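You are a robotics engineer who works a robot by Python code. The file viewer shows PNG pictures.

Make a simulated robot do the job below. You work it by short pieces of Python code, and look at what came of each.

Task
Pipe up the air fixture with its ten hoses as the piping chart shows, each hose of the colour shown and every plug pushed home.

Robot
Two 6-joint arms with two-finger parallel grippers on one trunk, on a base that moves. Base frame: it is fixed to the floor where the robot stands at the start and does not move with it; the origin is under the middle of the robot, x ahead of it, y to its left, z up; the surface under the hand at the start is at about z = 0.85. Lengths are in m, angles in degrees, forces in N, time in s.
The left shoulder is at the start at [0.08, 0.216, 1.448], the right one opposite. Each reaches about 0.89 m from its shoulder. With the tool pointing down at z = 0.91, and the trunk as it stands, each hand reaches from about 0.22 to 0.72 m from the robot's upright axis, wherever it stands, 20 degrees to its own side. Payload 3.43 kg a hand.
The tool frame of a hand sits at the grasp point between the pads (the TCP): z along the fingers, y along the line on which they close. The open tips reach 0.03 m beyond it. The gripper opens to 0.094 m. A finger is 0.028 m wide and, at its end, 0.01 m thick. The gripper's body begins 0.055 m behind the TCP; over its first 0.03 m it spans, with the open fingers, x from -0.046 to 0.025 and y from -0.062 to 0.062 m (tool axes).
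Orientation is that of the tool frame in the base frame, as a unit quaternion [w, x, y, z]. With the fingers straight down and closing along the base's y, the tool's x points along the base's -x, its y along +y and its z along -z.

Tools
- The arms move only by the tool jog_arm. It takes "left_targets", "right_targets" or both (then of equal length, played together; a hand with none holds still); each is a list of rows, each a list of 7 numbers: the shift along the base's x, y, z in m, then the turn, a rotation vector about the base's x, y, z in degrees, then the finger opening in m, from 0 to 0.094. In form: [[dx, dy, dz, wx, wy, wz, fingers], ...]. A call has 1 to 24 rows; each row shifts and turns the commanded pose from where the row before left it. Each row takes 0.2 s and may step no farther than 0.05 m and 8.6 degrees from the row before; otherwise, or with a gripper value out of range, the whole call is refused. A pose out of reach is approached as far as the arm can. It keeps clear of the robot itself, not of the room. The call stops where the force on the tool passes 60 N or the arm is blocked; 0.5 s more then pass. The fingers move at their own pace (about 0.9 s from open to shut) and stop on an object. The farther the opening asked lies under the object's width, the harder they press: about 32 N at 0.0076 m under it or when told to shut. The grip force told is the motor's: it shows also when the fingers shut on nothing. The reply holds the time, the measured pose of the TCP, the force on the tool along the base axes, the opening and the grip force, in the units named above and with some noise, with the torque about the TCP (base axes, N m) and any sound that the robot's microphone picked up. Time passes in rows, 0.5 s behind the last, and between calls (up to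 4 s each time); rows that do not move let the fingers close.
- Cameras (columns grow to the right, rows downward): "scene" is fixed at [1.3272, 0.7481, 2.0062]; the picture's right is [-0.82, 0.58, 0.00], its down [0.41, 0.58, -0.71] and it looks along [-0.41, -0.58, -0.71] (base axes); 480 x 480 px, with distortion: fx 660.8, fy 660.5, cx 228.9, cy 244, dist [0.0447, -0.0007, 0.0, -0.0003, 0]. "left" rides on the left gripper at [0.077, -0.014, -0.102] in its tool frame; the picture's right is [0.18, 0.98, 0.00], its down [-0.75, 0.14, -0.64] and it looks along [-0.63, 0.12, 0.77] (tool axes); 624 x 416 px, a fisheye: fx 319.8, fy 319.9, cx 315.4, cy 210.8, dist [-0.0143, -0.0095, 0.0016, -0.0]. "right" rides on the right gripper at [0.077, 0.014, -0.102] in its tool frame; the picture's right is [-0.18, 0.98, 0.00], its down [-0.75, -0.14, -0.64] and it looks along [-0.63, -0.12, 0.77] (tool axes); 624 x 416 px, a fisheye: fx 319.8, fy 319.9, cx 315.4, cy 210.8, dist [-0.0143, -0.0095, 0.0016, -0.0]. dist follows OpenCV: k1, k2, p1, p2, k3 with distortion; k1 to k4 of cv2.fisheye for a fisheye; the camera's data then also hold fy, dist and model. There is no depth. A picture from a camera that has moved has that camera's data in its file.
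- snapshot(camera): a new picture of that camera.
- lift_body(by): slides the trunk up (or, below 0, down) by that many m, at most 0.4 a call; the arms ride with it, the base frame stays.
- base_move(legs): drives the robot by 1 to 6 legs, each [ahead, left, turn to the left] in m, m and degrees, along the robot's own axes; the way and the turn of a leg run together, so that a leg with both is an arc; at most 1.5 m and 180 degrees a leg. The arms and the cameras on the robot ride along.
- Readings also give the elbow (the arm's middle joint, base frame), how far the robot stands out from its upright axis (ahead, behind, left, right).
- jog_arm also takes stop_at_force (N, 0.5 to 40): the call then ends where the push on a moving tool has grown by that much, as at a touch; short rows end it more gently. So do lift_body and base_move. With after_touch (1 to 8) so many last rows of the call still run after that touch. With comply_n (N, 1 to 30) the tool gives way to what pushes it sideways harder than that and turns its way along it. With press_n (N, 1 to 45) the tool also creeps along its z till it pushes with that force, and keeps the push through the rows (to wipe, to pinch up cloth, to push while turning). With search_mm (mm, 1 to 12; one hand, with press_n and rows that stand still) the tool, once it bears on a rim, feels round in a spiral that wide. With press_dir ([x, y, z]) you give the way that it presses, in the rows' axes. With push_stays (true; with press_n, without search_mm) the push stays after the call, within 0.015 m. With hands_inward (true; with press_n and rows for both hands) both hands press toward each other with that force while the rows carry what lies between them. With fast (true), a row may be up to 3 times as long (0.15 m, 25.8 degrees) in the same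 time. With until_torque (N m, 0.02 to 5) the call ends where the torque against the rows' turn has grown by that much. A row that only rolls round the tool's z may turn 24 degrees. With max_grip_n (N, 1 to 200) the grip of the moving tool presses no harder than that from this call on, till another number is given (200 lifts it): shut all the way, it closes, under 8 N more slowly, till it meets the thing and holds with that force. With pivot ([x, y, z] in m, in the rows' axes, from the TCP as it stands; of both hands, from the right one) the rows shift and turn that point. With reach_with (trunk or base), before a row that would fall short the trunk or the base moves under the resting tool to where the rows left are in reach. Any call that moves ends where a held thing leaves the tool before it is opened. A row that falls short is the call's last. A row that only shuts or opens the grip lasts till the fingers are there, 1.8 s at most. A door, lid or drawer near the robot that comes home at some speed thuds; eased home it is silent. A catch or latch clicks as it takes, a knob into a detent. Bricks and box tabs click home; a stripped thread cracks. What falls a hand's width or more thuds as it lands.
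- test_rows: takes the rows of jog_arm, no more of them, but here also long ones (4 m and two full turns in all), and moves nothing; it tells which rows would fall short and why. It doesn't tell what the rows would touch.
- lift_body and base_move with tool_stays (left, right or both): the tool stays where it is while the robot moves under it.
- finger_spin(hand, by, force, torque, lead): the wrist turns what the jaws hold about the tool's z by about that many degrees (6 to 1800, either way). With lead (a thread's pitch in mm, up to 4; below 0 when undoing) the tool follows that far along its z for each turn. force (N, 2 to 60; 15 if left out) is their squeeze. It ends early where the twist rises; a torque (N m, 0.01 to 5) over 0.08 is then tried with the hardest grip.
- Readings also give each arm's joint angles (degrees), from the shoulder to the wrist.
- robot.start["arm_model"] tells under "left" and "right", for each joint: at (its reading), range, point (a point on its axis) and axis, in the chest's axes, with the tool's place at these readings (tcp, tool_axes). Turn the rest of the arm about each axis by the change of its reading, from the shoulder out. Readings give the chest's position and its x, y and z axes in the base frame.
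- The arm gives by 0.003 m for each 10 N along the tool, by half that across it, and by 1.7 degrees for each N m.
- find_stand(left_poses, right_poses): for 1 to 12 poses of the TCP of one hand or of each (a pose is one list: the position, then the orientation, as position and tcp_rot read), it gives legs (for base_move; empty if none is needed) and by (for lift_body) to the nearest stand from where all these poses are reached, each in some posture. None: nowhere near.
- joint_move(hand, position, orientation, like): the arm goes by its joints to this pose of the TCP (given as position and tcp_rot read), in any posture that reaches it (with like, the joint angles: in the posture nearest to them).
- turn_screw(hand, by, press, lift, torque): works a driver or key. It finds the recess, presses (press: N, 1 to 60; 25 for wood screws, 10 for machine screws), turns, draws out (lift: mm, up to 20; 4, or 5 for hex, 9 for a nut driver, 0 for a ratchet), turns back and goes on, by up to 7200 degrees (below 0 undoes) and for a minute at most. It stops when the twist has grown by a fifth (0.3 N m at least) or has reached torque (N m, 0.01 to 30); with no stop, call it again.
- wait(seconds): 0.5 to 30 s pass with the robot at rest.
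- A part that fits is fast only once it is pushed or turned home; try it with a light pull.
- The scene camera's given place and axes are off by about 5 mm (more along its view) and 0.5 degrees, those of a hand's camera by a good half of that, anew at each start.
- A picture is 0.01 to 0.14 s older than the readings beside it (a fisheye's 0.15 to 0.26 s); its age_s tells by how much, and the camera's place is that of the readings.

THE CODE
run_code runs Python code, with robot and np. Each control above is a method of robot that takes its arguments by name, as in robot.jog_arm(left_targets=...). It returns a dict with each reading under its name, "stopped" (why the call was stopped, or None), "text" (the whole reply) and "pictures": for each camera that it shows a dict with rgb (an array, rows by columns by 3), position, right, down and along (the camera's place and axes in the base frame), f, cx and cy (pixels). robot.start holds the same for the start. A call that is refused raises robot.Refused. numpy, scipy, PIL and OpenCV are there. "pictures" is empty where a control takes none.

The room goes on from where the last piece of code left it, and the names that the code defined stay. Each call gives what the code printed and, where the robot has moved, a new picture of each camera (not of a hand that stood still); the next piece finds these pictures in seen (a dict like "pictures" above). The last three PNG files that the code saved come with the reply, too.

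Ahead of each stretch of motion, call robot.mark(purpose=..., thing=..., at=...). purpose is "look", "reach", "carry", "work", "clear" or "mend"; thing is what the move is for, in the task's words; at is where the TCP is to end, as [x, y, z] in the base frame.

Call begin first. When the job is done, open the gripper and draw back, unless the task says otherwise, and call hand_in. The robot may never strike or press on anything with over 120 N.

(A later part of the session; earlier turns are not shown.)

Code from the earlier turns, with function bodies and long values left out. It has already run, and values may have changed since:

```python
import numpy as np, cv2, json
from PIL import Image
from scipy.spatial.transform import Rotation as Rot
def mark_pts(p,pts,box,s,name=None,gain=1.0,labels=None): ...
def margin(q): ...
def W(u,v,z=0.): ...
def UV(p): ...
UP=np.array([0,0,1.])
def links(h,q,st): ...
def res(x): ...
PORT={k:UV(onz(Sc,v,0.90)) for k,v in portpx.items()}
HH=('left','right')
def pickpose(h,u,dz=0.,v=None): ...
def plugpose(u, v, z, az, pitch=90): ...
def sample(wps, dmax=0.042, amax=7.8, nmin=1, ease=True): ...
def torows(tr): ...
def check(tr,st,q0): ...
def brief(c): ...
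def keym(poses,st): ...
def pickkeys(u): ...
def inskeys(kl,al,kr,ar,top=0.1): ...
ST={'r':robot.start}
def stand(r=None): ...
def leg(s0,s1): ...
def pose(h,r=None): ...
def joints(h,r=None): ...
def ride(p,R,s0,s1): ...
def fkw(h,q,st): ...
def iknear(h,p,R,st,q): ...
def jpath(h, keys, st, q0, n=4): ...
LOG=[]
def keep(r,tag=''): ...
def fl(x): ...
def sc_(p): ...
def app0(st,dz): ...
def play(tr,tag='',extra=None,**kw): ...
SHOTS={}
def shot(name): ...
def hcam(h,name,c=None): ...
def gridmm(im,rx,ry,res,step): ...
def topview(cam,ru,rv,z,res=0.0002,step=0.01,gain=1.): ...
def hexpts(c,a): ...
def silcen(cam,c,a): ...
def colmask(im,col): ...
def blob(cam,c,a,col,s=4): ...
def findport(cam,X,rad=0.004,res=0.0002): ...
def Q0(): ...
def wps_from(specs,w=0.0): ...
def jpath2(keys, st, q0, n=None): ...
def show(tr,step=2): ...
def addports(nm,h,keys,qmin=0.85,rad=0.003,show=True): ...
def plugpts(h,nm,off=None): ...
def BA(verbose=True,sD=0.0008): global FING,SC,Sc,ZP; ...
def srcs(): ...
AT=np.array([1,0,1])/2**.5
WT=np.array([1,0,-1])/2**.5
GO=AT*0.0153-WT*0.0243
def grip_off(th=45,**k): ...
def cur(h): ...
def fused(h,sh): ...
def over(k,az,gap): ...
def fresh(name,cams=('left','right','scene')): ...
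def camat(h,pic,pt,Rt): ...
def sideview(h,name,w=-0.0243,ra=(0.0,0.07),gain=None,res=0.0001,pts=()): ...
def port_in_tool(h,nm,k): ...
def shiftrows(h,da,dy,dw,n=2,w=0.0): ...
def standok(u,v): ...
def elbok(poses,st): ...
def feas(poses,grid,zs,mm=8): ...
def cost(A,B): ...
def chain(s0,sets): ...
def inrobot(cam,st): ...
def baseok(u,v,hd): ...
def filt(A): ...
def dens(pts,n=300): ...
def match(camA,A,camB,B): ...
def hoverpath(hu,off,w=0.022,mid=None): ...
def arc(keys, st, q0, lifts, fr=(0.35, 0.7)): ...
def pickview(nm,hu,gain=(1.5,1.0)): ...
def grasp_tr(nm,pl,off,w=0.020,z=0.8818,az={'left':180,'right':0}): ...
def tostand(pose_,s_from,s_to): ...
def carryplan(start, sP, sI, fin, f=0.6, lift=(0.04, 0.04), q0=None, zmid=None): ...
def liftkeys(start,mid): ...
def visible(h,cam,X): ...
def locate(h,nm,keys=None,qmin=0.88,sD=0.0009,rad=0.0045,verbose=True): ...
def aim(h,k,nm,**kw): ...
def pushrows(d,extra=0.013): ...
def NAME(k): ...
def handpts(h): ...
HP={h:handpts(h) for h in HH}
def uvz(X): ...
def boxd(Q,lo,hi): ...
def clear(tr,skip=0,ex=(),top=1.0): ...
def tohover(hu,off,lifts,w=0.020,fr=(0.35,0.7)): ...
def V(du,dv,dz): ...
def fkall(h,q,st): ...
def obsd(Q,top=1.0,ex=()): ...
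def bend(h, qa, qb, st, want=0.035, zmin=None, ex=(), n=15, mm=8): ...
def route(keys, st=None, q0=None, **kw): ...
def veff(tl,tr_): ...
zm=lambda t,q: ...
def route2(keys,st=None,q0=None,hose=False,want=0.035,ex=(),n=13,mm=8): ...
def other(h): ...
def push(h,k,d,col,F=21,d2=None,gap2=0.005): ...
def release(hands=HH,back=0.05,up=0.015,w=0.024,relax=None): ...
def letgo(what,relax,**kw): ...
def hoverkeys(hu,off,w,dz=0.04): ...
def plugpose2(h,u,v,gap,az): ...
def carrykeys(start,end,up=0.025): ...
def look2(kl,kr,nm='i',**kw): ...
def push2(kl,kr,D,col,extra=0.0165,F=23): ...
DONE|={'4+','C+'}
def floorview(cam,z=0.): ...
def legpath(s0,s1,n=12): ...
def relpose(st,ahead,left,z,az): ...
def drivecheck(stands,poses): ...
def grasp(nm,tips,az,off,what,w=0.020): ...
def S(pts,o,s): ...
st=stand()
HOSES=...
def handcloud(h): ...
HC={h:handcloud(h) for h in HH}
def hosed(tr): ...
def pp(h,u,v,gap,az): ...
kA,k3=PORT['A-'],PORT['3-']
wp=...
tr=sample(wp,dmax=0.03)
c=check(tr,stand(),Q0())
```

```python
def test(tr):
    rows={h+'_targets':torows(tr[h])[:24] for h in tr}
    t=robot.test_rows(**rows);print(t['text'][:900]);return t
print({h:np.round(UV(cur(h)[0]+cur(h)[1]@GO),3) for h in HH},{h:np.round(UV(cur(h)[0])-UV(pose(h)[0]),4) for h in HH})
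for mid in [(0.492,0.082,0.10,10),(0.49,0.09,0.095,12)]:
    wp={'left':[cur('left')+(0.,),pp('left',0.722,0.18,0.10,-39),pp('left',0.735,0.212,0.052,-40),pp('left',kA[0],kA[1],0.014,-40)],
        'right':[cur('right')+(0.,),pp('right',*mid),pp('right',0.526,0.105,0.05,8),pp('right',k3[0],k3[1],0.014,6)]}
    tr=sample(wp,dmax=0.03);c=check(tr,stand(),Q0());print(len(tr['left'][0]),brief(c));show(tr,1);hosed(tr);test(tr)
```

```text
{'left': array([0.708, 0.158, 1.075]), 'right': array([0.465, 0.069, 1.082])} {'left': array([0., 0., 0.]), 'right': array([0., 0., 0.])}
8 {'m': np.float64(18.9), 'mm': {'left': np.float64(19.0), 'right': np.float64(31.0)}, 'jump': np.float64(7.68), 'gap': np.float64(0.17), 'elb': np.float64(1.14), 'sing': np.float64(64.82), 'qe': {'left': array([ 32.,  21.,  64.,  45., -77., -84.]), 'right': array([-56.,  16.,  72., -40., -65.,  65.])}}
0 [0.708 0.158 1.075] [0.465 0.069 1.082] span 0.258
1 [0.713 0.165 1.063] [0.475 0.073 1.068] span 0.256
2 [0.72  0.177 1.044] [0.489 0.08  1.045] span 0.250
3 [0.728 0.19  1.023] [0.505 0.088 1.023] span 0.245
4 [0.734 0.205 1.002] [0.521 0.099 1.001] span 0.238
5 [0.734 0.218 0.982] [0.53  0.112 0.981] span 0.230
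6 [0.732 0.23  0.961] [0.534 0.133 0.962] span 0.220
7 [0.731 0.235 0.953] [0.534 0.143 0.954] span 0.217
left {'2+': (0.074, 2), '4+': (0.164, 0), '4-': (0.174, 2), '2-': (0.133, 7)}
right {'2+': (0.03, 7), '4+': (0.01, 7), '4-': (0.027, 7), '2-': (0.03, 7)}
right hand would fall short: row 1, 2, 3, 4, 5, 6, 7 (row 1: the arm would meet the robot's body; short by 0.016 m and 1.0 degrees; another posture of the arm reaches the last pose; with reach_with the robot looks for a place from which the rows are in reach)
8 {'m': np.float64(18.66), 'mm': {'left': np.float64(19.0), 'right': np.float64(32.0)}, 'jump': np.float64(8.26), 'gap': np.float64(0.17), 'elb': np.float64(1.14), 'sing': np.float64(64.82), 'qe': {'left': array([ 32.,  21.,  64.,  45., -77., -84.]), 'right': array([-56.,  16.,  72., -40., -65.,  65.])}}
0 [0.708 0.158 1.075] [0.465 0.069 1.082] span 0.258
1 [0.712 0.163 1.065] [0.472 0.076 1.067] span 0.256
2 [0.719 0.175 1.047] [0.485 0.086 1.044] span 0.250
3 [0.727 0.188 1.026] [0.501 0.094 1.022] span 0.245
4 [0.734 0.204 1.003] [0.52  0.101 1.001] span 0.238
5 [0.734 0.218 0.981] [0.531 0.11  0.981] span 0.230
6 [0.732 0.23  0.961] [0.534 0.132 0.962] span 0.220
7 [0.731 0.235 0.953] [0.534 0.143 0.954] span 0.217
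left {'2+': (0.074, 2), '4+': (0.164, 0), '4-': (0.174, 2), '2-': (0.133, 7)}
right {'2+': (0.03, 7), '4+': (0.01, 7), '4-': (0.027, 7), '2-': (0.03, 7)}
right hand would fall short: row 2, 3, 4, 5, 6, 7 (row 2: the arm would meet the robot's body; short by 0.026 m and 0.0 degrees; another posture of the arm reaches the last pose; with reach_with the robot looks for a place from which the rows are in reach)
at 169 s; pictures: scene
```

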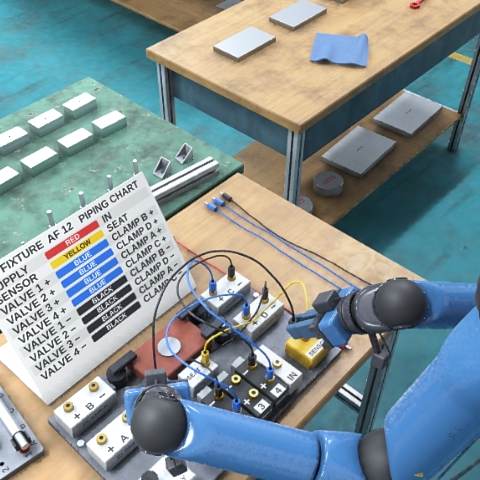

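```python
am=robot.start['arm_model']
for h in HH: print(h,am[h])
r=ST['r'];print({k:r[k] for k in r if 'elbow' in k or 'chest' in k or 'stands' in k})
st=stand()
def inchest(X): 
    return np.array(r['chest axes'])@(np.array(X)-r['chest position'])
for h in HH: print(h,[np.round(inchest(x),3) for x in links(h,np.array(joints(h)),st)])
for tag,rr in LOG:
    print(tag,np.round(joints('left',rr)).astype(int),np.round(joints('right',rr)).astype(int))
```

```text
left {'at': [-10.79, 16.29, 0.0, 97.57, 0.0, -113.86, 10.79], 'range': [[-107.0, 107.0], [-66.0, 124.0], [0.0, 0.0], [2.0, 147.0], [-164.0, 164.0], [-115.0, 115.0], [-172.0, 172.0]], 'point': [[0.0796, 0.2158, 0.1021], [0.0796, 0.2158, 0.0002], [0.1096, 0.2101, -0.1042], [0.2145, 0.1901, -0.3373], [0.3205, 0.1699, -0.33], [0.5145, 0.1329, -0.2426], [0.5145, 0.1329, -0.3126]], 'axis': [[-0.0002, 0.0001, 1.0], [-0.1872, -0.9823, 0.0001], [0.0, 0.0, 0.0], [-0.1872, -0.9823, 0.0001], [-0.8983, 0.1712, -0.4048], [-0.1872, -0.9823, 0.0], [-0.0002, 0.0001, 1.0]], 'slides': [False, False, False, False, False, False, False], 'tcp': [0.5145, 0.1329, -0.4476], 'tool_axes': [[-1.0, 0.0, -0.0002], [0.0, 1.0, -0.0001], [0.0002, -0.0001, -1.0]]}
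right {'at': [49.48, 51.09, 0.0, 55.61, 0.0, -106.7, -49.49], 'range': [[-107.0, 107.0], [-66.0, 124.0], [0.0, 0.0], [2.0, 147.0], [-164.0, 164.0], [-115.0, 115.0], [-172.0, 172.0]], 'point': [[0.0796, -0.2154, 0.1021], [0.0796, -0.2154, 0.0003], [0.1346, -0.2798, -0.068], [0.278, -0.4475, -0.1985], [0.3482, -0.5296, -0.2047], [0.4825, -0.6868, -0.1426], [0.4825, -0.6868, -0.2126]], 'axis': [[0.0002, -0.0001, -1.0], [-0.7602, -0.6497, -0.0001], [0.0, 0.0, 0.0], [-0.7602, -0.6497, -0.0001], [0.6222, -0.7281, 0.2876], [-0.7602, -0.6497, 0.0], [0.0002, -0.0001, -1.0]], 'slides': [False, False, False, False, False, False, False], 'tcp': [0.4826, -0.6869, -0.3476], 'tool_axes': [[-1.0, -0.0001, -0.0002], [-0.0001, 1.0, -0.0001], [0.0002, -0.0001, -1.0]]}
{'left_elbow': [0.9006, 0.5094, 1.1446], 'right_elbow': [0.4528, 0.4281, 1.1378], 'stands out': [0.544, 0.404, 0.511, 0.33], 'chest position': [0.6003, 0.5749, 1.5011], 'chest axes': [[0.288, -0.9576, -0.0001], [0.9576, 0.288, 0.0003], [-0.0002, -0.0002, 1.0]]}
left [array([0.08 , 0.216, 0.   ]), array([ 0.151,  0.267, -0.353]), array([ 0.401,  0.447, -0.266]), array([ 0.509,  0.351, -0.411])]
right [array([ 0.08 , -0.215,  0.   ]), array([ 0.099, -0.182, -0.362]), array([ 0.251,  0.079, -0.259]), array([ 0.394,  0.098, -0.404])]
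base [ -11   16   98    0 -114   11] [  50   51   56    0 -107  -50]
lift [ -11   16   97    0 -114   11] [  50   51   56    0 -106  -50]
hover [ -36   34   53  -42 -104  -70] [ 10   9  90 -46 -98 -95]
down [-36  38  36 -41 -94 -62] [ 10  10  80 -45 -92 -89]
close [-36  38  36 -41 -94 -62] [ 10  10  80 -45 -92 -89]
lift [ -5  31  78  45 -98 -71] [ 14  14 104  32 -85 -40]
over [ -6  40  49  44 -83 -84] [ -4  40  48   4 -44  -6]
mouth [ -6  40  46  45 -81 -86] [ -4  41  46   4 -42  -6]
push [  -4   47   25   56  -76 -101] [ -4  40  46   4 -42  -6]
enter [  -4   47   25   56  -76 -101] [ -4  41  42   4 -39  -7]
home [  -4   47   25   56  -75 -101] [ -4  42  40   5 -36  -7]
release [  0  41  46  54 -87 -92] [ -3  32  66   4 -53  -6]
lift [  0  40  46  54 -87 -92] [ -3  32  66   4 -53  -6]
base [  0  41  46  54 -87 -92] [ -3  32  66   4 -53  -6]
hover [ -37    6   78  -40 -104  -66] [ -3 -11  96 -44 -95 -77]
grasp [-38   7  68 -39 -98 -60] [ -2 -10  87 -44 -89 -72]
lift [ -1  31  68  32 -83 -64] [  3   1 110  16 -80 -26]
base [ 32   9 100  34 -96 -65] [-26   9 101  14 -78 -23]
carry [ 20  53  39  34 -61 -53] [-37  25  89  -9 -70  12]
trunk [ 20  53  39  35 -61 -53] [-37  25  89  -9 -70  12]
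push [ 20  55  30  38 -55 -58] [-42  28  82 -13 -67  17]
push [ 20  58  22  40 -53 -63] [-42  29  82 -13 -67  17]
release [ 22  47  53  34 -70 -51] [-42  29  82 -13 -67  17]
push D- [ 22  47  53  35 -70 -51] [-42  28  80 -14 -64  18]
push [ 22  47  53  35 -69 -51] [-42  27  80 -14 -62  18]
regrip [ 22  47  53  35 -70 -51] [-42  28  80 -14 -65  18]
push [ 22  47  53  35 -70 -51] [-42  27  80 -14 -62  18]
release [ 22  47  53  35 -70 -51] [-43  24  95 -13 -76  17]
trunk [ 22  47  53  35 -70 -51] [-43  25  94 -13 -76  17]
hover [  -5   10   82  -44 -105  -77] [-25  28  55 -44 -93 -78]
grasp [ -5  11  73 -42 -99 -72] [-25  32  40 -44 -84 -70]
carry [ 24  54  41  35 -67 -54] [-28  43  64  20 -66 -28]
trunk [ 24  54  41  35 -67 -55] [-28  43  63  20 -66 -28]
push 2+ [ 24  57  30  39 -60 -61] [-30  41  64  19 -64 -26]
push D+ [ 24  57  30  39 -59 -62] [-30  40  62  20 -61 -28]
release [ 26  49  56  35 -76 -51] [-29  36  80  18 -74 -24]
trunk [ 26  49  56  35 -76 -51] [-29  36  80  18 -75 -23]
hover [ -18  -14   98  -39 -108  -62] [-30   0  85 -43 -96 -76]
grasp [ -16  -10   87  -36 -105  -54] [-30   2  75 -43 -91 -70]
carry [ 24  48  50  44 -89 -77] [-39  28  87 -25 -77  33]
trunk [ 24  48  50  44 -88 -77] [-38  28  87 -25 -77  33]
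push [ 25  49  42  46 -83 -83] [-39  26  83 -27 -70  36]
release [ 28  47  56  45 -94 -76] [-41  25  96 -26 -83  32]
trunk [ 28  47  57  45 -94 -76] [-41  25  96 -26 -84  32]
hover [  -6    6   84  -43 -104  -74] [-26  23  60 -44 -92 -77]
grasp [ -6   7  75 -42 -99 -69] [-26  26  48 -44 -86 -71]
carry [ 28  44  60  42 -89 -68] [-15  32  83  30 -80 -40]
trunk [ 28  44  60  42 -88 -69] [-15  32  82  30 -80 -41]
in [ 28  44  60  42 -88 -69] [-20  39  69  29 -73 -40]
push [ 28  43  55  44 -84 -73] [-19  38  64  31 -67 -44]
release [ 33  42  68  44 -96 -67] [-16  34  83  30 -82 -38]
trunk [ 33  42  68  44 -96 -67] [-16  34  83  30 -82 -38]
hover [ -15  -10   94  -40 -106  -64] [-29   4  78 -44 -95 -75]
grasp [ -15   -8   84  -39 -100  -59] [-29   6  68 -43 -89 -70]
lift [ 33  -2 121  43 -99 -58] [-51  -6 126 -28 -83  35]
drive [ 33  -2 121  43 -99 -58] [-51  -6 126 -28 -83  35]
hover [ 36   8 104  44 -97 -66] [-60   0 115 -34 -85  46]
at 169 s; pictures: none, as the robot has not moved
```

```python
import re
st=stand();q0=np.array(joints('right'),float)
def rows_for(h,qs,w=0.):
    P=[cur(h)]+[fkall(h,q,st)[:2] for q in qs]
    return [list(map(float,np.r_[b[0]-a[0],np.degrees(Rot.from_matrix(b[1]@a[1].T).as_rotvec()),w])) for a,b in zip(P,P[1:])]
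for q2,q3 in[(0,115),(0,100),(5,90),(10,80),(16,72),(25,70),(-10,115)]:
    qs=[np.r_[-45,q0[1:]],np.r_[-45,q2,q3,q0[3:]]]+[np.r_[a,q2,q3,q0[3:]] for a in np.arange(-46,-80,-1.5)][:22]
    t=robot.test_rows(right_targets=rows_for('right',qs))['text'];m=re.search(r'row (\d+)',t)
    print(q2,q3,qs[int(m.group(1))-1][0] if m else None,t[:170])
```

```text
0 115 -61.0 right hand would fall short: row 13, 14, 15, 16, 17, 18, 19, 20, 21, 22, 23, 24 (row 13: the arm would meet the robot's body; short by 0.009 m and 1.0 degrees; no clear p
0 100 -61.0 right hand would fall short: row 13, 14, 15, 16, 17, 18, 19, 20, 21, 22, 23, 24 (row 13: the arm would meet the robot's body; short by 0.008 m and 1.0 degrees; no clear p
5 90 -58.0 right hand would fall short: row 11, 12, 13, 14, 15, 16, 17, 18, 19, 20, 21, 22, 23, 24 (row 11: the arm would meet the robot's body; short by 0.009 m and 1.0 degrees; no
10 80 -58.0 right hand would fall short: row 11, 12, 13, 14, 15, 16, 17, 18, 19, 20, 21, 22, 23, 24 (row 11: the arm would meet the robot's body; short by 0.009 m and 1.0 degrees; no
16 72 -58.0 right hand would fall short: row 11, 12, 13, 14, 15, 16, 17, 18, 19, 20, 21, 22, 23, 24 (row 11: the arm would meet the robot's body; short by 0.01 m and 1.0 degrees; no 
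25 70 -58.0 right hand would fall short: row 11, 12, 13, 14, 15, 16, 17, 18, 19, 20, 21, 22, 23, 24 (row 11: the arm would meet the robot's body; short by 0.01 m and 1.0 degrees; no 
-10 115 -64.0 right hand would fall short: row 15, 16, 17, 18, 19, 20, 21, 22, 23, 24 (row 15: the arm would meet the robot's body; short by 0.012 m and 2.0 degrees; no clear posture r
at 169 s; pictures: scene
```

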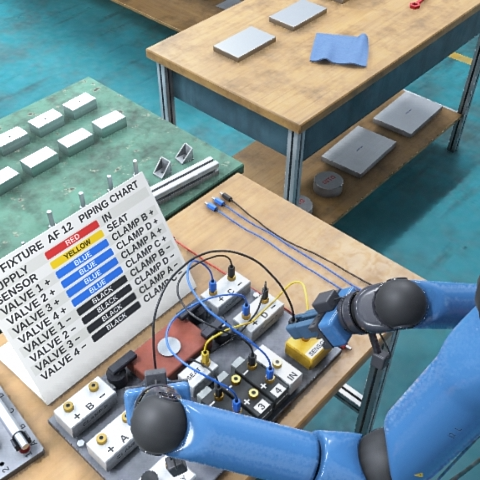

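```python
if 'margin0' not in globals(): margin0=margin
def margin(q): return min(margin0(q),q[0]+57)
for s in[(0.37,-0.34,5),(0.39,-0.34,5),(0.41,-0.34,5),(0.39,-0.34,10),(0.36,-0.34,10),(0.43,-0.34,5)]:
    s=s+(1.5,)
    print(s,[round(keym([(h,plugpose2(h,*PORT[k][:2],g,a)) for g in(-0.02,0.014,0.06)],s)) for h,k,a in(('left','A-',-40),('right','3-',6))],{h:np.round(UV(ride(*cur(h),stand(),s)[0]+ride(*cur(h),stand(),s)[1]@GO),3) for h in HH})
```

```text
(0.37, -0.34, 5, 1.5) [33, 3] {'left': array([0.749, 0.156, 1.074]), 'right': array([0.506, 0.068, 1.081])}
(0.39, -0.34, 5, 1.5) [34, 5] {'left': array([0.769, 0.156, 1.074]), 'right': array([0.526, 0.068, 1.081])}
(0.41, -0.34, 5, 1.5) [35, 7] {'left': array([0.789, 0.156, 1.074]), 'right': array([0.546, 0.068, 1.081])}
(0.39, -0.34, 10, 1.5) [36, 8] {'left': array([0.811, 0.121, 1.074]), 'right': array([0.561, 0.054, 1.081])}
(0.36, -0.34, 10, 1.5) [34, 6] {'left': array([0.781, 0.121, 1.074]), 'right': array([0.531, 0.054, 1.081])}
(0.43, -0.34, 5, 1.5) [36, 8] {'left': array([0.809, 0.156, 1.074]), 'right': array([0.566, 0.068, 1.081])}
at 169 s; pictures: none, as the robot has not moved
```

```python
s0=stand();s1=(0.41,-0.335,s0[2],s0[3])
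def approach(start):
    return {'left':[start['left']+(0.,),pp('left',0.765,0.19,0.075,-40),pp('left',0.742,0.221,0.035,-40),pp('left',kA[0],kA[1],0.014,-40)],
        'right':[start['right']+(0.,),pp('right',0.533,0.095,0.075,8),pp('right',0.531,0.12,0.035,7),pp('right',k3[0],k3[1],0.014,6)]}
tr=sample(approach({h:ride(*cur(h),s0,s1) for h in HH}),dmax=0.03);c=check(tr,s1,Q0());print(brief(c));show(tr,1);hosed(tr);print(np.round(c['Q']['right']));test(tr)
```

```text
{'m': np.float64(-2.38), 'mm': {'left': np.float64(20.0), 'right': np.float64(-2.0)}, 'jump': np.float64(5.47), 'gap': np.float64(0.21), 'elb': np.float64(1.14), 'sing': np.float64(64.35), 'qe': {'left': array([ 24.,  13.,  76.,  43., -74., -75.]), 'right': array([-51.,   4.,  88., -37., -64.,  58.])}}
0 [0.789 0.161 1.075] [0.546 0.073 1.082] span 0.258
1 [0.784 0.167 1.061] [0.542 0.077 1.065] span 0.258
2 [0.775 0.177 1.038] [0.538 0.085 1.04 ] span 0.255
3 [0.766 0.188 1.016] [0.534 0.094 1.018] span 0.250
4 [0.755 0.202 0.997] [0.532 0.104 0.997] span 0.244
5 [0.744 0.218 0.978] [0.532 0.117 0.979] span 0.235
6 [0.734 0.231 0.96 ] [0.533 0.134 0.961] span 0.223
7 [0.731 0.235 0.953] [0.534 0.143 0.954] span 0.217
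left {'2+': (0.093, 7), '4+': (0.196, 7), '4-': (0.188, 7), '2-': (0.133, 7)}
right {'2+': (0.03, 7), '4+': (0.01, 7), '4-': (0.027, 7), '2-': (0.03, 7)}
[[-60.   0. 115. -34. -85.  46.]
 [-59.  -1. 113. -35. -83.  48.]
 [-58.  -1. 109. -35. -79.  51.]
 [-57.  -1. 105. -36. -76.  54.]
 [-56.  -0. 101. -36. -73.  55.]
 [-54.   1.  96. -36. -69.  57.]
 [-52.   3.  91. -37. -66.  58.]
 [-51.   4.  88. -37. -64.  58.]]
every row is in reach
at 169 s; pictures: scene
```

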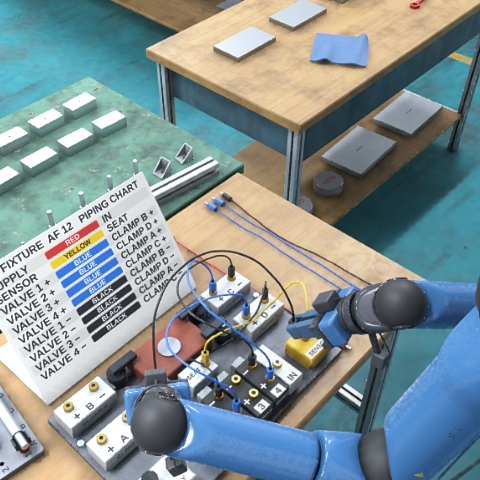

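```python
robot.mark(purpose='carry',thing='black hose (V3- to A-)',at=fl(tr['left'][0][-1]))
r=keep(robot.base_move(legs=[leg(s0,s1)]),'side')
if not r['stopped'] and np.hypot(stand()[0]-s1[0],stand()[1]-s1[1])<0.012:
    r=play(tr,'hover')
```

```text
side t=170.5 stopped=None
  left uvz=[0.8065 0.1425 1.087 ] F=[0.0, 0.7, -0.1] w=0.0146 g=32.3 q=[ 36.   8. 104.  44. -97. -66.]
  right uvz=[0.5441 0.0498 1.096 ] F=[-0.2, 0.0, -0.1] w=0.0147 g=32.0 q=[-60.   0. 115. -34. -85.  46.]
  stand=[ 0.4142 -0.335   4.8789  1.5009]
  stops so far: 1
hover t=173.5 stopped=None
  left uvz=[0.7444 0.217  0.9665] F=[-0.5, 0.0, -0.6] w=0.0146 g=32.2 q=[ 24.  13.  76.  43. -74. -75.]
  right uvz=[0.5298 0.1197 0.9682] F=[0.0, 0.7, -0.2] w=0.0147 g=31.9 q=[-51.   4.  88. -37. -64.  58.]
  stand=[ 0.4096 -0.3361  4.8663  1.5008]
  left joints allow a turn about the tool's z of: [90.0, -240.0]
  right joints allow a turn about the tool's z of: [110.0, -230.0]
  stops so far: 1
at 174 s; pictures: scene, right, left
```

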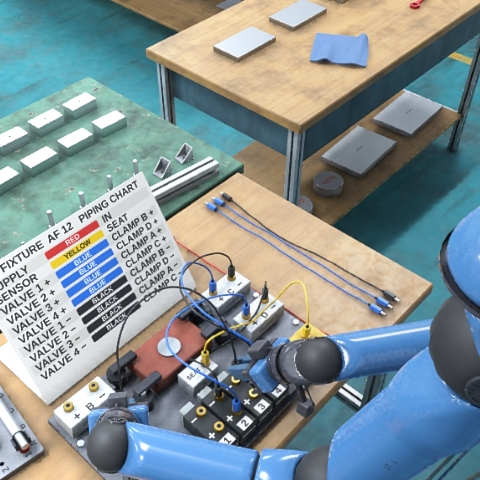

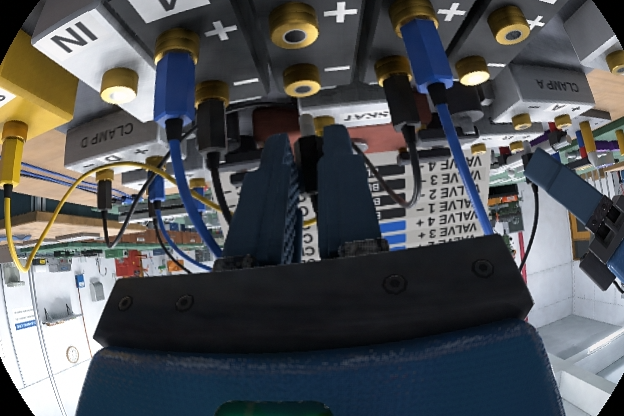

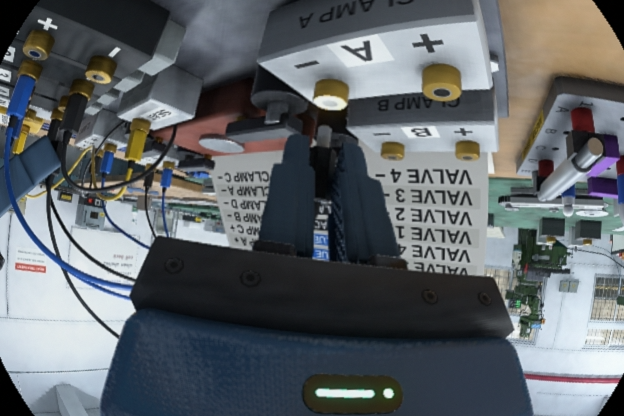

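```python
D=look2('A-','3-')
ks=['3-','3+','1-','1+','A-','A+','B-','B+','IN','SUPPLY'];P_=np.array([W(*PORT[k]) for k in ks])
Image.fromarray(np.vstack([mark_pts(hcam(h,'i'),P_,(0,0,624,200),2,None,1.3,ks) for h in HH])).save('b.png')
```

```text
left ports [('B+', 0.91), ('B-', 0.9), ('A+', 0.97), ('A-', 0.93), ('1-', 0.88)] res [ 0.1 -0.3 -0.  -0.1  0.2  0.1 -0.2  0.   0.   0.2] d mm [0.7 0.  1.  1.  0.7 0.4]
   left A- tip->port (u,v,z) mm [  1.2  -0.3 -12.8] port a,y,w [ 55.1   1.  -23.5] tilt [-0.  0.]
right ports [('3-', 0.94), ('1+', 0.96)] res [-0.  -0.1  0.   0.1] d mm [ 0.8  0.   0.5  0.2 -0.4 -0.2]
   right 3- tip->port (u,v,z) mm [  0.4  -1.2 -13.4] port a,y,w [ 56.8  -0.2 -23.3] tilt [-0.3  0.2]
at 174 s; pictures: a.png, b.png
```

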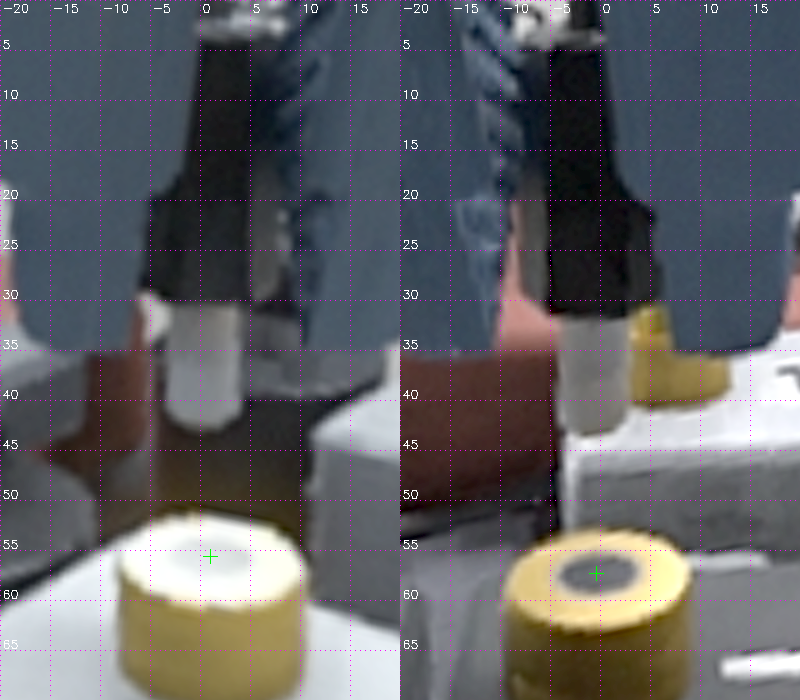

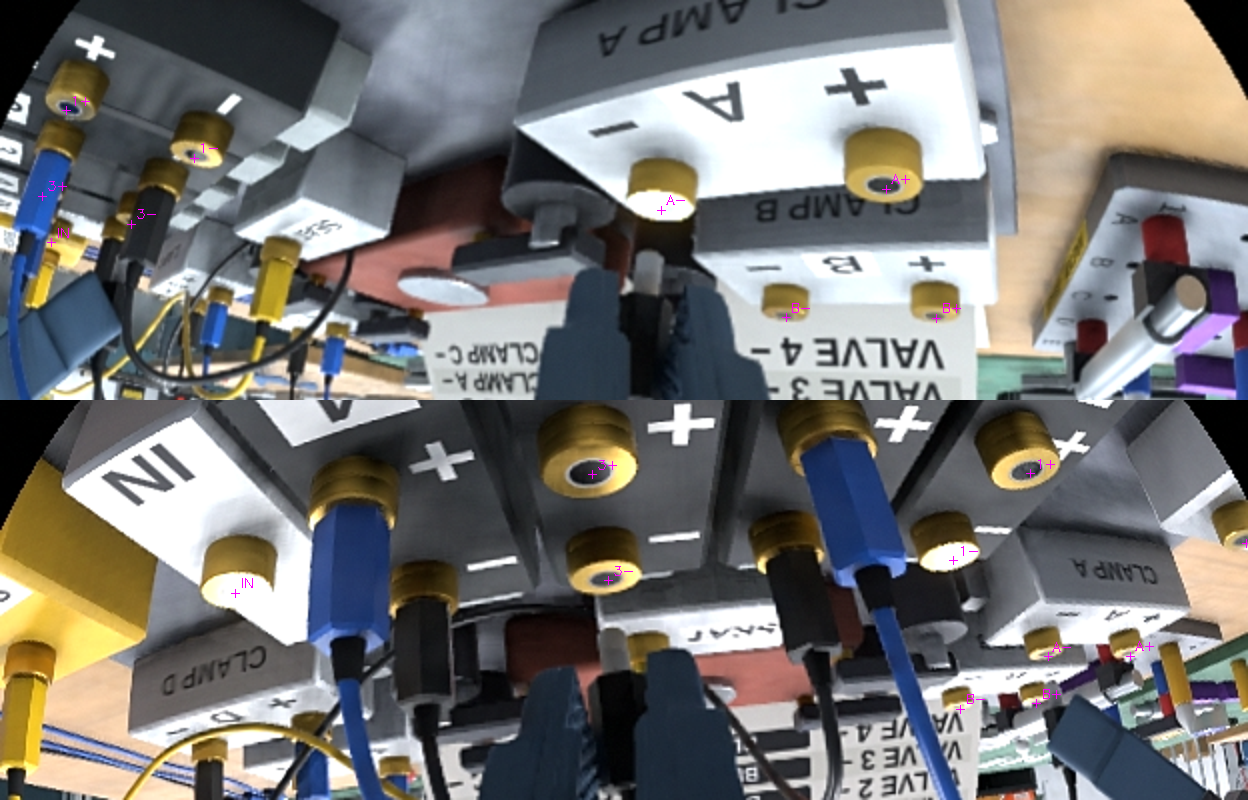

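```python
r=push2('A-','3-',D,'black')
```

```text
push t=177.0 stopped=stopped in row 13 (right hand): the force on the tool changed by as much as was asked; the commanded pose now lies on the row's line, as far along as the tool got
  left uvz=[0.7462 0.2148 0.9401] F=[-1.8, 2.6, 4.7] w=0.0146 g=32.1 q=[ 24.  14.  68.  46. -70. -81.]
  right uvz=[0.531  0.118  0.9399] F=[-0.4, 2.5, 4.3] w=0.0147 g=32.3 q=[-51.   4.  82. -40. -60.  63.]
  stand=[ 0.4089 -0.3374  4.8663  1.5009]
  left joints allow a turn about the tool's z of: [90.0, -250.0]
  right joints allow a turn about the tool's z of: [110.0, -230.0]
  heard: snap, snap
  stops so far: 1
  stopped in row 13 (right hand): the force on the tool changed by as much as was asked; the commanded pose now lies on the row's line, as far along as the tool got
  home z [0.9408, 0.9419] torque [[0.02, 0.12, -0.1], [0.01, 0.04, -0.05]]
at 177 s; pictures: scene, right, left, a.png
```

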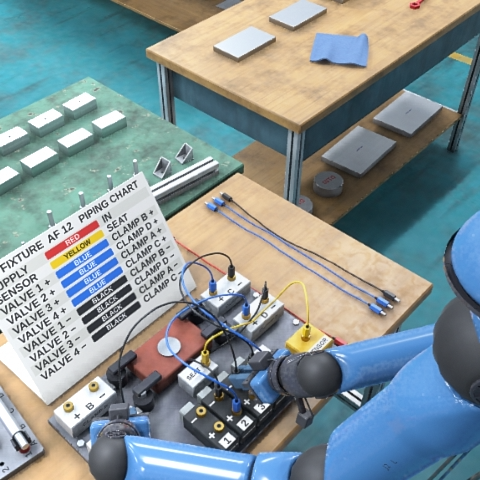

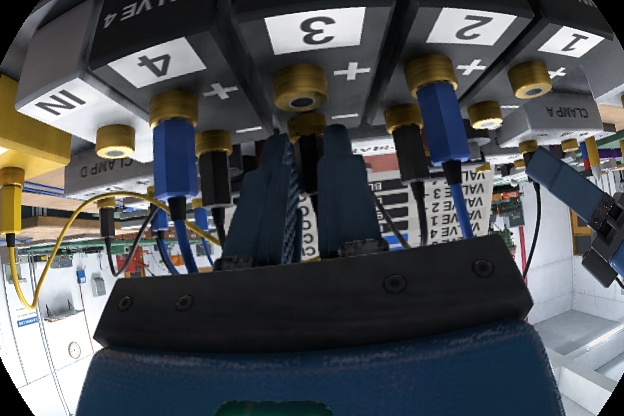

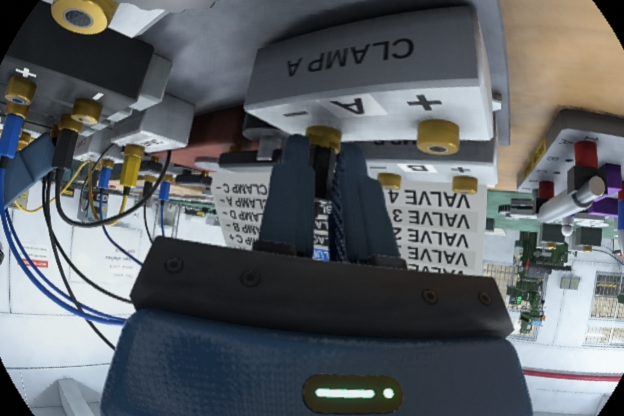

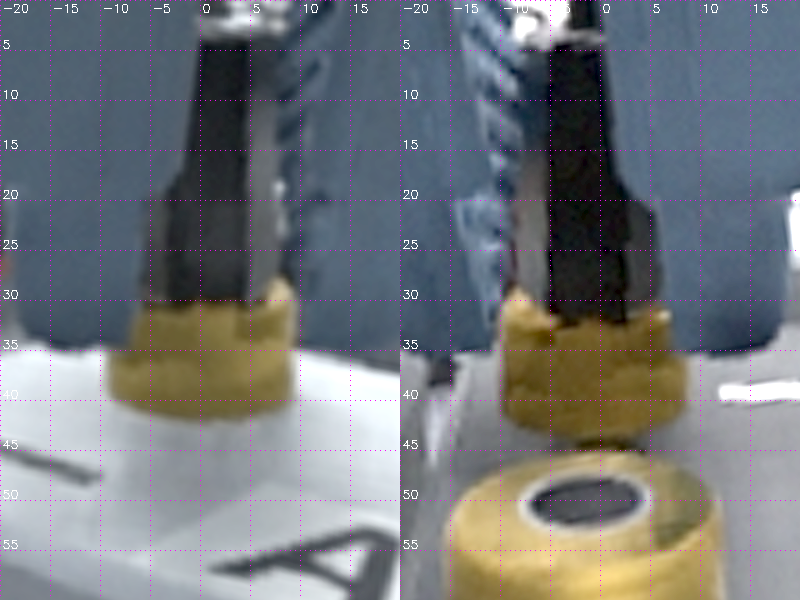

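```python
DONE|={'A-','3-'}
JOBS={'1-':('B-',-45,'1-',-10),'3+':('A+',-50,'3+',0),'1+':('B+',-55,'1+',-10),'red':('SUPPLY',0,'IN',10)}
for j,(kl,al,kr,ar) in JOBS.items():
    print(j)
    for hd in(-10,0,10,20):
        print('  hd',hd,[(round(u,2),round(keym(inskeys(kl,al,kr,ar,0.1)[:2],(u,-0.34,hd,1.5))),round(keym(inskeys(kl,al,kr,ar,0.07)[2:],(u,-0.34,hd,1.5)))) for u in np.arange(0.25,0.71,0.05)])
for u in(0.103,0.131,0.158):
    print(u)
    for hd in(70,80,90,100):
        print('  hd',hd,[((a,b),round(keym(pickkeys(u),(a,b,hd,1.5)))) for a in(-0.34,-0.37) for b in(0.05,0.1,0.15,0.2,0.25,0.3) if baseok(a,b,hd) and keym(pickkeys(u),(a,b,hd,1.5))>3])
```

```text
1-
  hd -10 [(np.float64(0.25), -99, -99), (np.float64(0.3), -99, -99), (np.float64(0.35), 11, -99), (np.float64(0.4), 27, -99), (np.float64(0.45), 35, -11), (np.float64(0.5), 37, -7), (np.float64(0.55), 40, -4), (np.float64(0.6), 43, 1), (np.float64(0.65), 47, 6), (np.float64(0.7), 48, 13)]
  hd 0 [(np.float64(0.25), -99, -99), (np.float64(0.3), -99, -99), (np.float64(0.35), -99, -99), (np.float64(0.4), 13, -7), (np.float64(0.45), 25, -4), (np.float64(0.5), 32, -1), (np.float64(0.55), 36, 3), (np.float64(0.6), 38, 8), (np.float64(0.65), 38, 13), (np.float64(0.7), 37, 21)]
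  hd 10 [(np.float64(0.25), -99, -99), (np.float64(0.3), -99, -99), (np.float64(0.35), -99, -99), (np.float64(0.4), -99, 1), (np.float64(0.45), 0, 3), (np.float64(0.5), 15, 6), (np.float64(0.55), 20, 10), (np.float64(0.6), 23, 15), (np.float64(0.65), 23, 21), (np.float64(0.7), 20, 29)]
  hd 20 [(np.float64(0.25), -99, -99), (np.float64(0.3), -99, -99), (np.float64(0.35), -99, 6), (np.float64(0.4), -99, 8), (np.float64(0.45), -99, 11), (np.float64(0.5), -99, 14), (np.float64(0.55), -99, 17), (np.float64(0.6), -99, 23), (np.float64(0.65), -99, 29), (np.float64(0.7), -99, 29)]
3+
  hd -10 [(np.float64(0.25), -99, -99), (np.float64(0.3), -99, -17), (np.float64(0.35), 18, -14), (np.float64(0.4), 18, -11), (np.float64(0.45), 20, -7), (np.float64(0.5), 23, -2), (np.float64(0.55), 26, 4), (np.float64(0.6), 30, 12), (np.float64(0.65), 35, 21), (np.float64(0.7), 40, 32)]
  hd 0 [(np.float64(0.25), -99, -12), (np.float64(0.3), -99, -10), (np.float64(0.35), 17, -8), (np.float64(0.4), 22, -5), (np.float64(0.45), 24, -1), (np.float64(0.5), 27, 4), (np.float64(0.55), 30, 11), (np.float64(0.6), 34, 19), (np.float64(0.65), 38, 29), (np.float64(0.7), 42, 27)]
  hd 10 [(np.float64(0.25), -99, -5), (np.float64(0.3), -99, -4), (np.float64(0.35), -99, -1), (np.float64(0.4), 21, 2), (np.float64(0.45), 28, 5), (np.float64(0.5), 30, 10), (np.float64(0.55), 33, 17), (np.float64(0.6), 37, 26), (np.float64(0.65), 40, 25), (np.float64(0.7), 44, 24)]
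  hd 20 [(np.float64(0.25), -99, 2), (np.float64(0.3), -99, 3), (np.float64(0.35), -99, 5), (np.float64(0.4), -99, 8), (np.float64(0.45), 17, 12), (np.float64(0.5), 28, 17), (np.float64(0.55), 34, 24), (np.float64(0.6), 39, 24), (np.float64(0.65), 41, 22), (np.float64(0.7), 36, 21)]
1+
  hd -10 [(np.float64(0.25), -99, -99), (np.float64(0.3), -99, -99), (np.float64(0.35), -99, -99), (np.float64(0.4), -99, -18), (np.float64(0.45), 4, -15), (np.float64(0.5), 22, -12), (np.float64(0.55), 31, -9), (np.float64(0.6), 33, -4), (np.float64(0.65), 37, 1), (np.float64(0.7), 40, 8)]
  hd 0 [(np.float64(0.25), -99, -99), (np.float64(0.3), -99, -99), (np.float64(0.35), -99, -99), (np.float64(0.4), -99, -11), (np.float64(0.45), -99, -9), (np.float64(0.5), 2, -6), (np.float64(0.55), 18, -3), (np.float64(0.6), 25, 2), (np.float64(0.65), 29, 7), (np.float64(0.7), 30, 15)]
  hd 10 [(np.float64(0.25), -99, -99), (np.float64(0.3), -99, -99), (np.float64(0.35), -99, -6), (np.float64(0.4), -99, -4), (np.float64(0.45), -99, -2), (np.float64(0.5), -99, 0), (np.float64(0.55), -99, 4), (np.float64(0.6), -99, 8), (np.float64(0.65), 6, 14), (np.float64(0.7), 9, 21)]
  hd 20 [(np.float64(0.25), -99, -99), (np.float64(0.3), -99, -99), (np.float64(0.35), -99, 1), (np.float64(0.4), -99, 3), (np.float64(0.45), -99, 5), (np.float64(0.5), -99, 7), (np.float64(0.55), -99, 10), (np.float64(0.6), -99, 14), (np.float64(0.65), -99, 20), (np.float64(0.7), -99, 26)]
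red
  hd -10 [(np.float64(0.25), 35, -11), (np.float64(0.3), 34, -8), (np.float64(0.35), 28, -4), (np.float64(0.4), 24, 2), (np.float64(0.45), 21, 8), (np.float64(0.5), 19, 16), (np.float64(0.55), 19, 26), (np.float64(0.6), 20, 33), (np.float64(0.65), 22, 33), (np.float64(0.7), 22, 33)]
  hd 0 [(np.float64(0.25), 39, -5), (np.float64(0.3), 35, -2), (np.float64(0.35), 30, 3), (np.float64(0.4), 26, 8), (np.float64(0.45), 24, 15), (np.float64(0.5), 22, 24), (np.float64(0.55), 23, 30), (np.float64(0.6), 24, 28), (np.float64(0.65), 24, 28), (np.float64(0.7), 15, 29)]
  hd 10 [(np.float64(0.25), 43, 2), (np.float64(0.3), 38, 5), (np.float64(0.35), 33, 9), (np.float64(0.4), 30, 15), (np.float64(0.45), 28, 22), (np.float64(0.5), 27, 28), (np.float64(0.55), 27, 26), (np.float64(0.6), 27, 25), (np.float64(0.65), 17, 25), (np.float64(0.7), 9, 26)]
  hd 20 [(np.float64(0.25), 46, 8), (np.float64(0.3), 43, 12), (np.float64(0.35), 38, 16), (np.float64(0.4), 35, 22), (np.float64(0.45), 33, 27), (np.float64(0.5), 32, 24), (np.float64(0.55), 29, 23), (np.float64(0.6), 19, 22), (np.float64(0.65), 10, 23), (np.float64(0.7), 2, 25)]
0.103
  hd 70 [((-0.34, 0.2), 5), ((-0.34, 0.25), 9), ((-0.34, 0.3), 15), ((-0.37, 0.1), 3), ((-0.37, 0.15), 5), ((-0.37, 0.2), 7), ((-0.37, 0.25), 11), ((-0.37, 0.3), 7)]
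  hd 80 [((-0.34, 0.15), 4), ((-0.34, 0.2), 6), ((-0.34, 0.25), 9), ((-0.34, 0.3), 14), ((-0.37, 0.1), 7), ((-0.37, 0.15), 7), ((-0.37, 0.2), 9), ((-0.37, 0.25), 11), ((-0.37, 0.3), 15)]
  hd 90 [((-0.34, 0.15), 8), ((-0.34, 0.2), 8), ((-0.34, 0.25), 11), ((-0.34, 0.3), 14), ((-0.37, 0.2), 11), ((-0.37, 0.25), 13), ((-0.37, 0.3), 16)]
  hd 100 [((-0.34, 0.2), 12), ((-0.34, 0.25), 14), ((-0.34, 0.3), 16), ((-0.37, 0.25), 14), ((-0.37, 0.3), 19)]
0.131
  hd 70 [((-0.34, 0.15), 4), ((-0.34, 0.2), 7), ((-0.34, 0.25), 11), ((-0.34, 0.3), 9)]
  hd 80 [((-0.34, 0.15), 7), ((-0.34, 0.2), 8), ((-0.34, 0.25), 11), ((-0.34, 0.3), 15), ((-0.37, 0.15), 10), ((-0.37, 0.2), 11), ((-0.37, 0.25), 14), ((-0.37, 0.3), 16)]
  hd 90 [((-0.34, 0.15), 5), ((-0.34, 0.2), 11), ((-0.34, 0.25), 13), ((-0.34, 0.3), 16), ((-0.37, 0.2), 7), ((-0.37, 0.25), 16), ((-0.37, 0.3), 19)]
  hd 100 [((-0.34, 0.25), 15), ((-0.34, 0.3), 19), ((-0.37, 0.3), 8)]
0.158
  hd 70 []
  hd 80 [((-0.34, 0.15), 10), ((-0.34, 0.2), 11), ((-0.34, 0.25), 13), ((-0.34, 0.3), 17), ((-0.37, 0.2), 6)]
  hd 90 [((-0.34, 0.2), 9), ((-0.34, 0.25), 16), ((-0.34, 0.3), 18), ((-0.37, 0.25), 5), ((-0.37, 0.3), 18)]
  hd 100 [((-0.34, 0.3), 11)]
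at 177 s; pictures: none, as the robot has not moved
```

```python
def backpose(h,back,up,w=0.024):
    p,R=cur(h);return (p-R[:,2]*back+UP*up,R,w)
def retreat(ends,mids=None,back=0.045,up=0.012,w=0.024):
    wp={h:[cur(h)+(w,),backpose(h,back,up,w)]+([mids[h]+(w,)] if mids else [])+[ends[h]+(w,)] for h in HH}
    return sample(wp,dmax=0.036)
def playrel(tr,what,relax=0.,w=0.024):
    robot.mark(purpose='clear',thing=what,at=fl(tr['left'][0][-1]))
    rl=relax if isinstance(relax,dict) else {h:relax for h in HH}
    pre={h:([[0,0,rl[h],0,0,0,0.0]] if max(rl.values())>0 else [])+[[0,0,0,0,0,0,w]] for h in HH}
    return keep(robot.jog_arm(**{h+'_targets':pre[h]+torows(tr[h]) for h in HH}),'release')
st=stand()
TR_={'left':relpose(st,0.46,0.27,1.09,-40),'right':relpose(st,0.41,-0.02,1.08,10)}
mid={'left':plugpose(0.745,0.17,1.03,-40),'right':plugpose(0.505,0.078,1.025,8)}
tr=retreat(TR_,mid);c=check(tr,st,Q0());print(brief(c));show(tr,1);hosed(tr);print(np.round(c['Q']['right'][:,:3]).tolist());test(tr)
sP=(-0.345,0.17,88,st[3]);VIA=(-0.315,-0.29,45,st[3]);print(keym(pickkeys(0.103),sP))
drivecheck([st,VIA,sP],TR_)
```

```text
{'m': np.float64(-0.26), 'mm': {'left': np.float64(17.0), 'right': np.float64(-0.0)}, 'jump': np.float64(8.5), 'gap': np.float64(0.22), 'elb': np.float64(1.14), 'sing': np.float64(59.36), 'qe': {'left': array([ 33.,  -6., 123.,  43., -98., -59.]), 'right': array([-45., -17., 131., -25., -76.,  33.])}}
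0 [0.73  0.234 0.925] [0.533 0.142 0.925] span 0.217
1 [0.741 0.225 0.941] [0.534 0.13  0.941] span 0.228
2 [0.751 0.21  0.967] [0.531 0.111 0.967] span 0.242
3 [0.751 0.193 0.995] [0.523 0.094 0.993] span 0.249
4 [0.747 0.176 1.022] [0.51  0.08  1.018] span 0.255
5 [0.741 0.156 1.045] [0.492 0.075 1.039] span 0.262
6 [0.733 0.134 1.066] [0.468 0.072 1.058] span 0.273
7 [0.722 0.109 1.084] [0.437 0.071 1.074] span 0.287
8 [0.717 0.098 1.09 ] [0.424 0.073 1.08 ] span 0.294
left {'2+': (0.097, 5), '4+': (0.192, 7), '4-': (0.198, 0), '2-': (0.136, 0)}
right {'2+': (0.025, 0), '4+': (0.012, 0), '4-': (0.028, 0), '2-': (0.029, 0)}
[[-51.0, 4.0, 81.0], [-53.0, 3.0, 86.0], [-55.0, 1.0, 93.0], [-57.0, -2.0, 101.0], [-57.0, -5.0, 109.0], [-56.0, -8.0, 116.0], [-53.0, -11.0, 123.0], [-48.0, -16.0, 129.0], [-45.0, -17.0, 131.0]]
every row is in reach
7.653235809287779
base: table leg 0.404 red leg 0.471 ok True
left min clearance 0.075 [[0.72, 0.1], [0.55, -0.04], [0.36, -0.12], [0.2, -0.16], [0.17, -0.14], [0.14, -0.11], [0.12, -0.08]]
right min clearance 0.035 [[0.42, 0.07], [0.26, 0.01], [0.09, -0.0], [-0.04, 0.01], [-0.02, 0.09], [0.02, 0.16], [0.06, 0.2]]
at 177 s; pictures: scene
```

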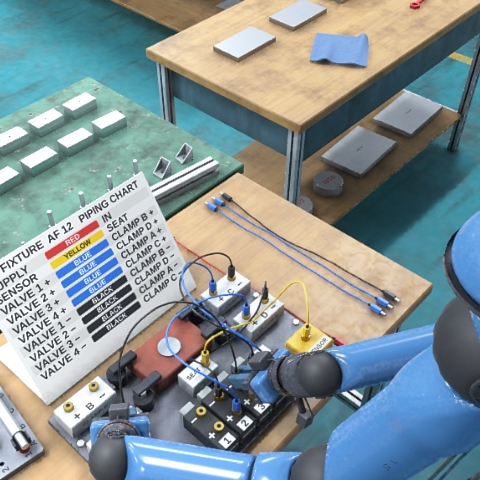

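```python
r=playrel(tr,'black hose (V3- to A-)')
fresh('f2')
ks=['3+','1-','1+','A+','B-','B+','IN','SUPPLY'];P_=np.array([W(*PORT[k]) for k in ks])
mark_pts(hcam('left','f2'),P_,(60,0,560,260),3,'a.png',1.3,ks)
mark_pts(hcam('right','f2'),P_,(130,0,624,260),3,'b.png',1.3,ks)
mark_pts(sc_(SHOTS['f2']['pics']['scene']),P_,(40,200,360,480),4,'c.png',1.1,ks)
if not r['stopped'] and 'out of reach' not in r['text']:
    s0=stand()
    robot.mark(purpose='reach',thing='black hose (V1- to B-)',at=fl(pickpose('left',0.10)[0]))
    r=keep(robot.base_move(legs=[leg(s0,VIA),leg(VIA,sP)]),'drive')
```

```text
release t=180.5 stopped=None
  left uvz=[0.7332 0.0818 1.1012] F=[0.3, 0.5, -0.2] w=0.0238 g=0.0 q=[ 33.  -6. 123.  42. -98. -59.]
  right uvz=[0.4192 0.0506 1.0952] F=[0.4, 0.2, 0.6] w=0.0236 g=0.1 q=[-45. -17. 131. -25. -76.  33.]
  stand=[ 0.4106 -0.3339  4.8663  1.5006]
  left joints allow a turn about the tool's z of: [110.0, -230.0]
  right joints allow a turn about the tool's z of: [140.0, -200.0]
  stops so far: 1
drive t=188.3 stopped=None
  left uvz=[ 0.1157 -0.104   1.1025] F=[-0.3, 0.5, 1.1] w=0.0238 g=0.0 q=[ 33.  -6. 123.  42. -98. -59.]
  right uvz=[0.0498 0.2042 1.0945] F=[-0.5, 0.2, -0.3] w=0.0236 g=0.0 q=[-45. -17. 131. -25. -76.  33.]
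  stand=[-0.3368  0.1692 88.3772  1.5017]
  stops so far: 1
at 188 s; pictures: scene, right, left, a.png, b.png, c.png
```

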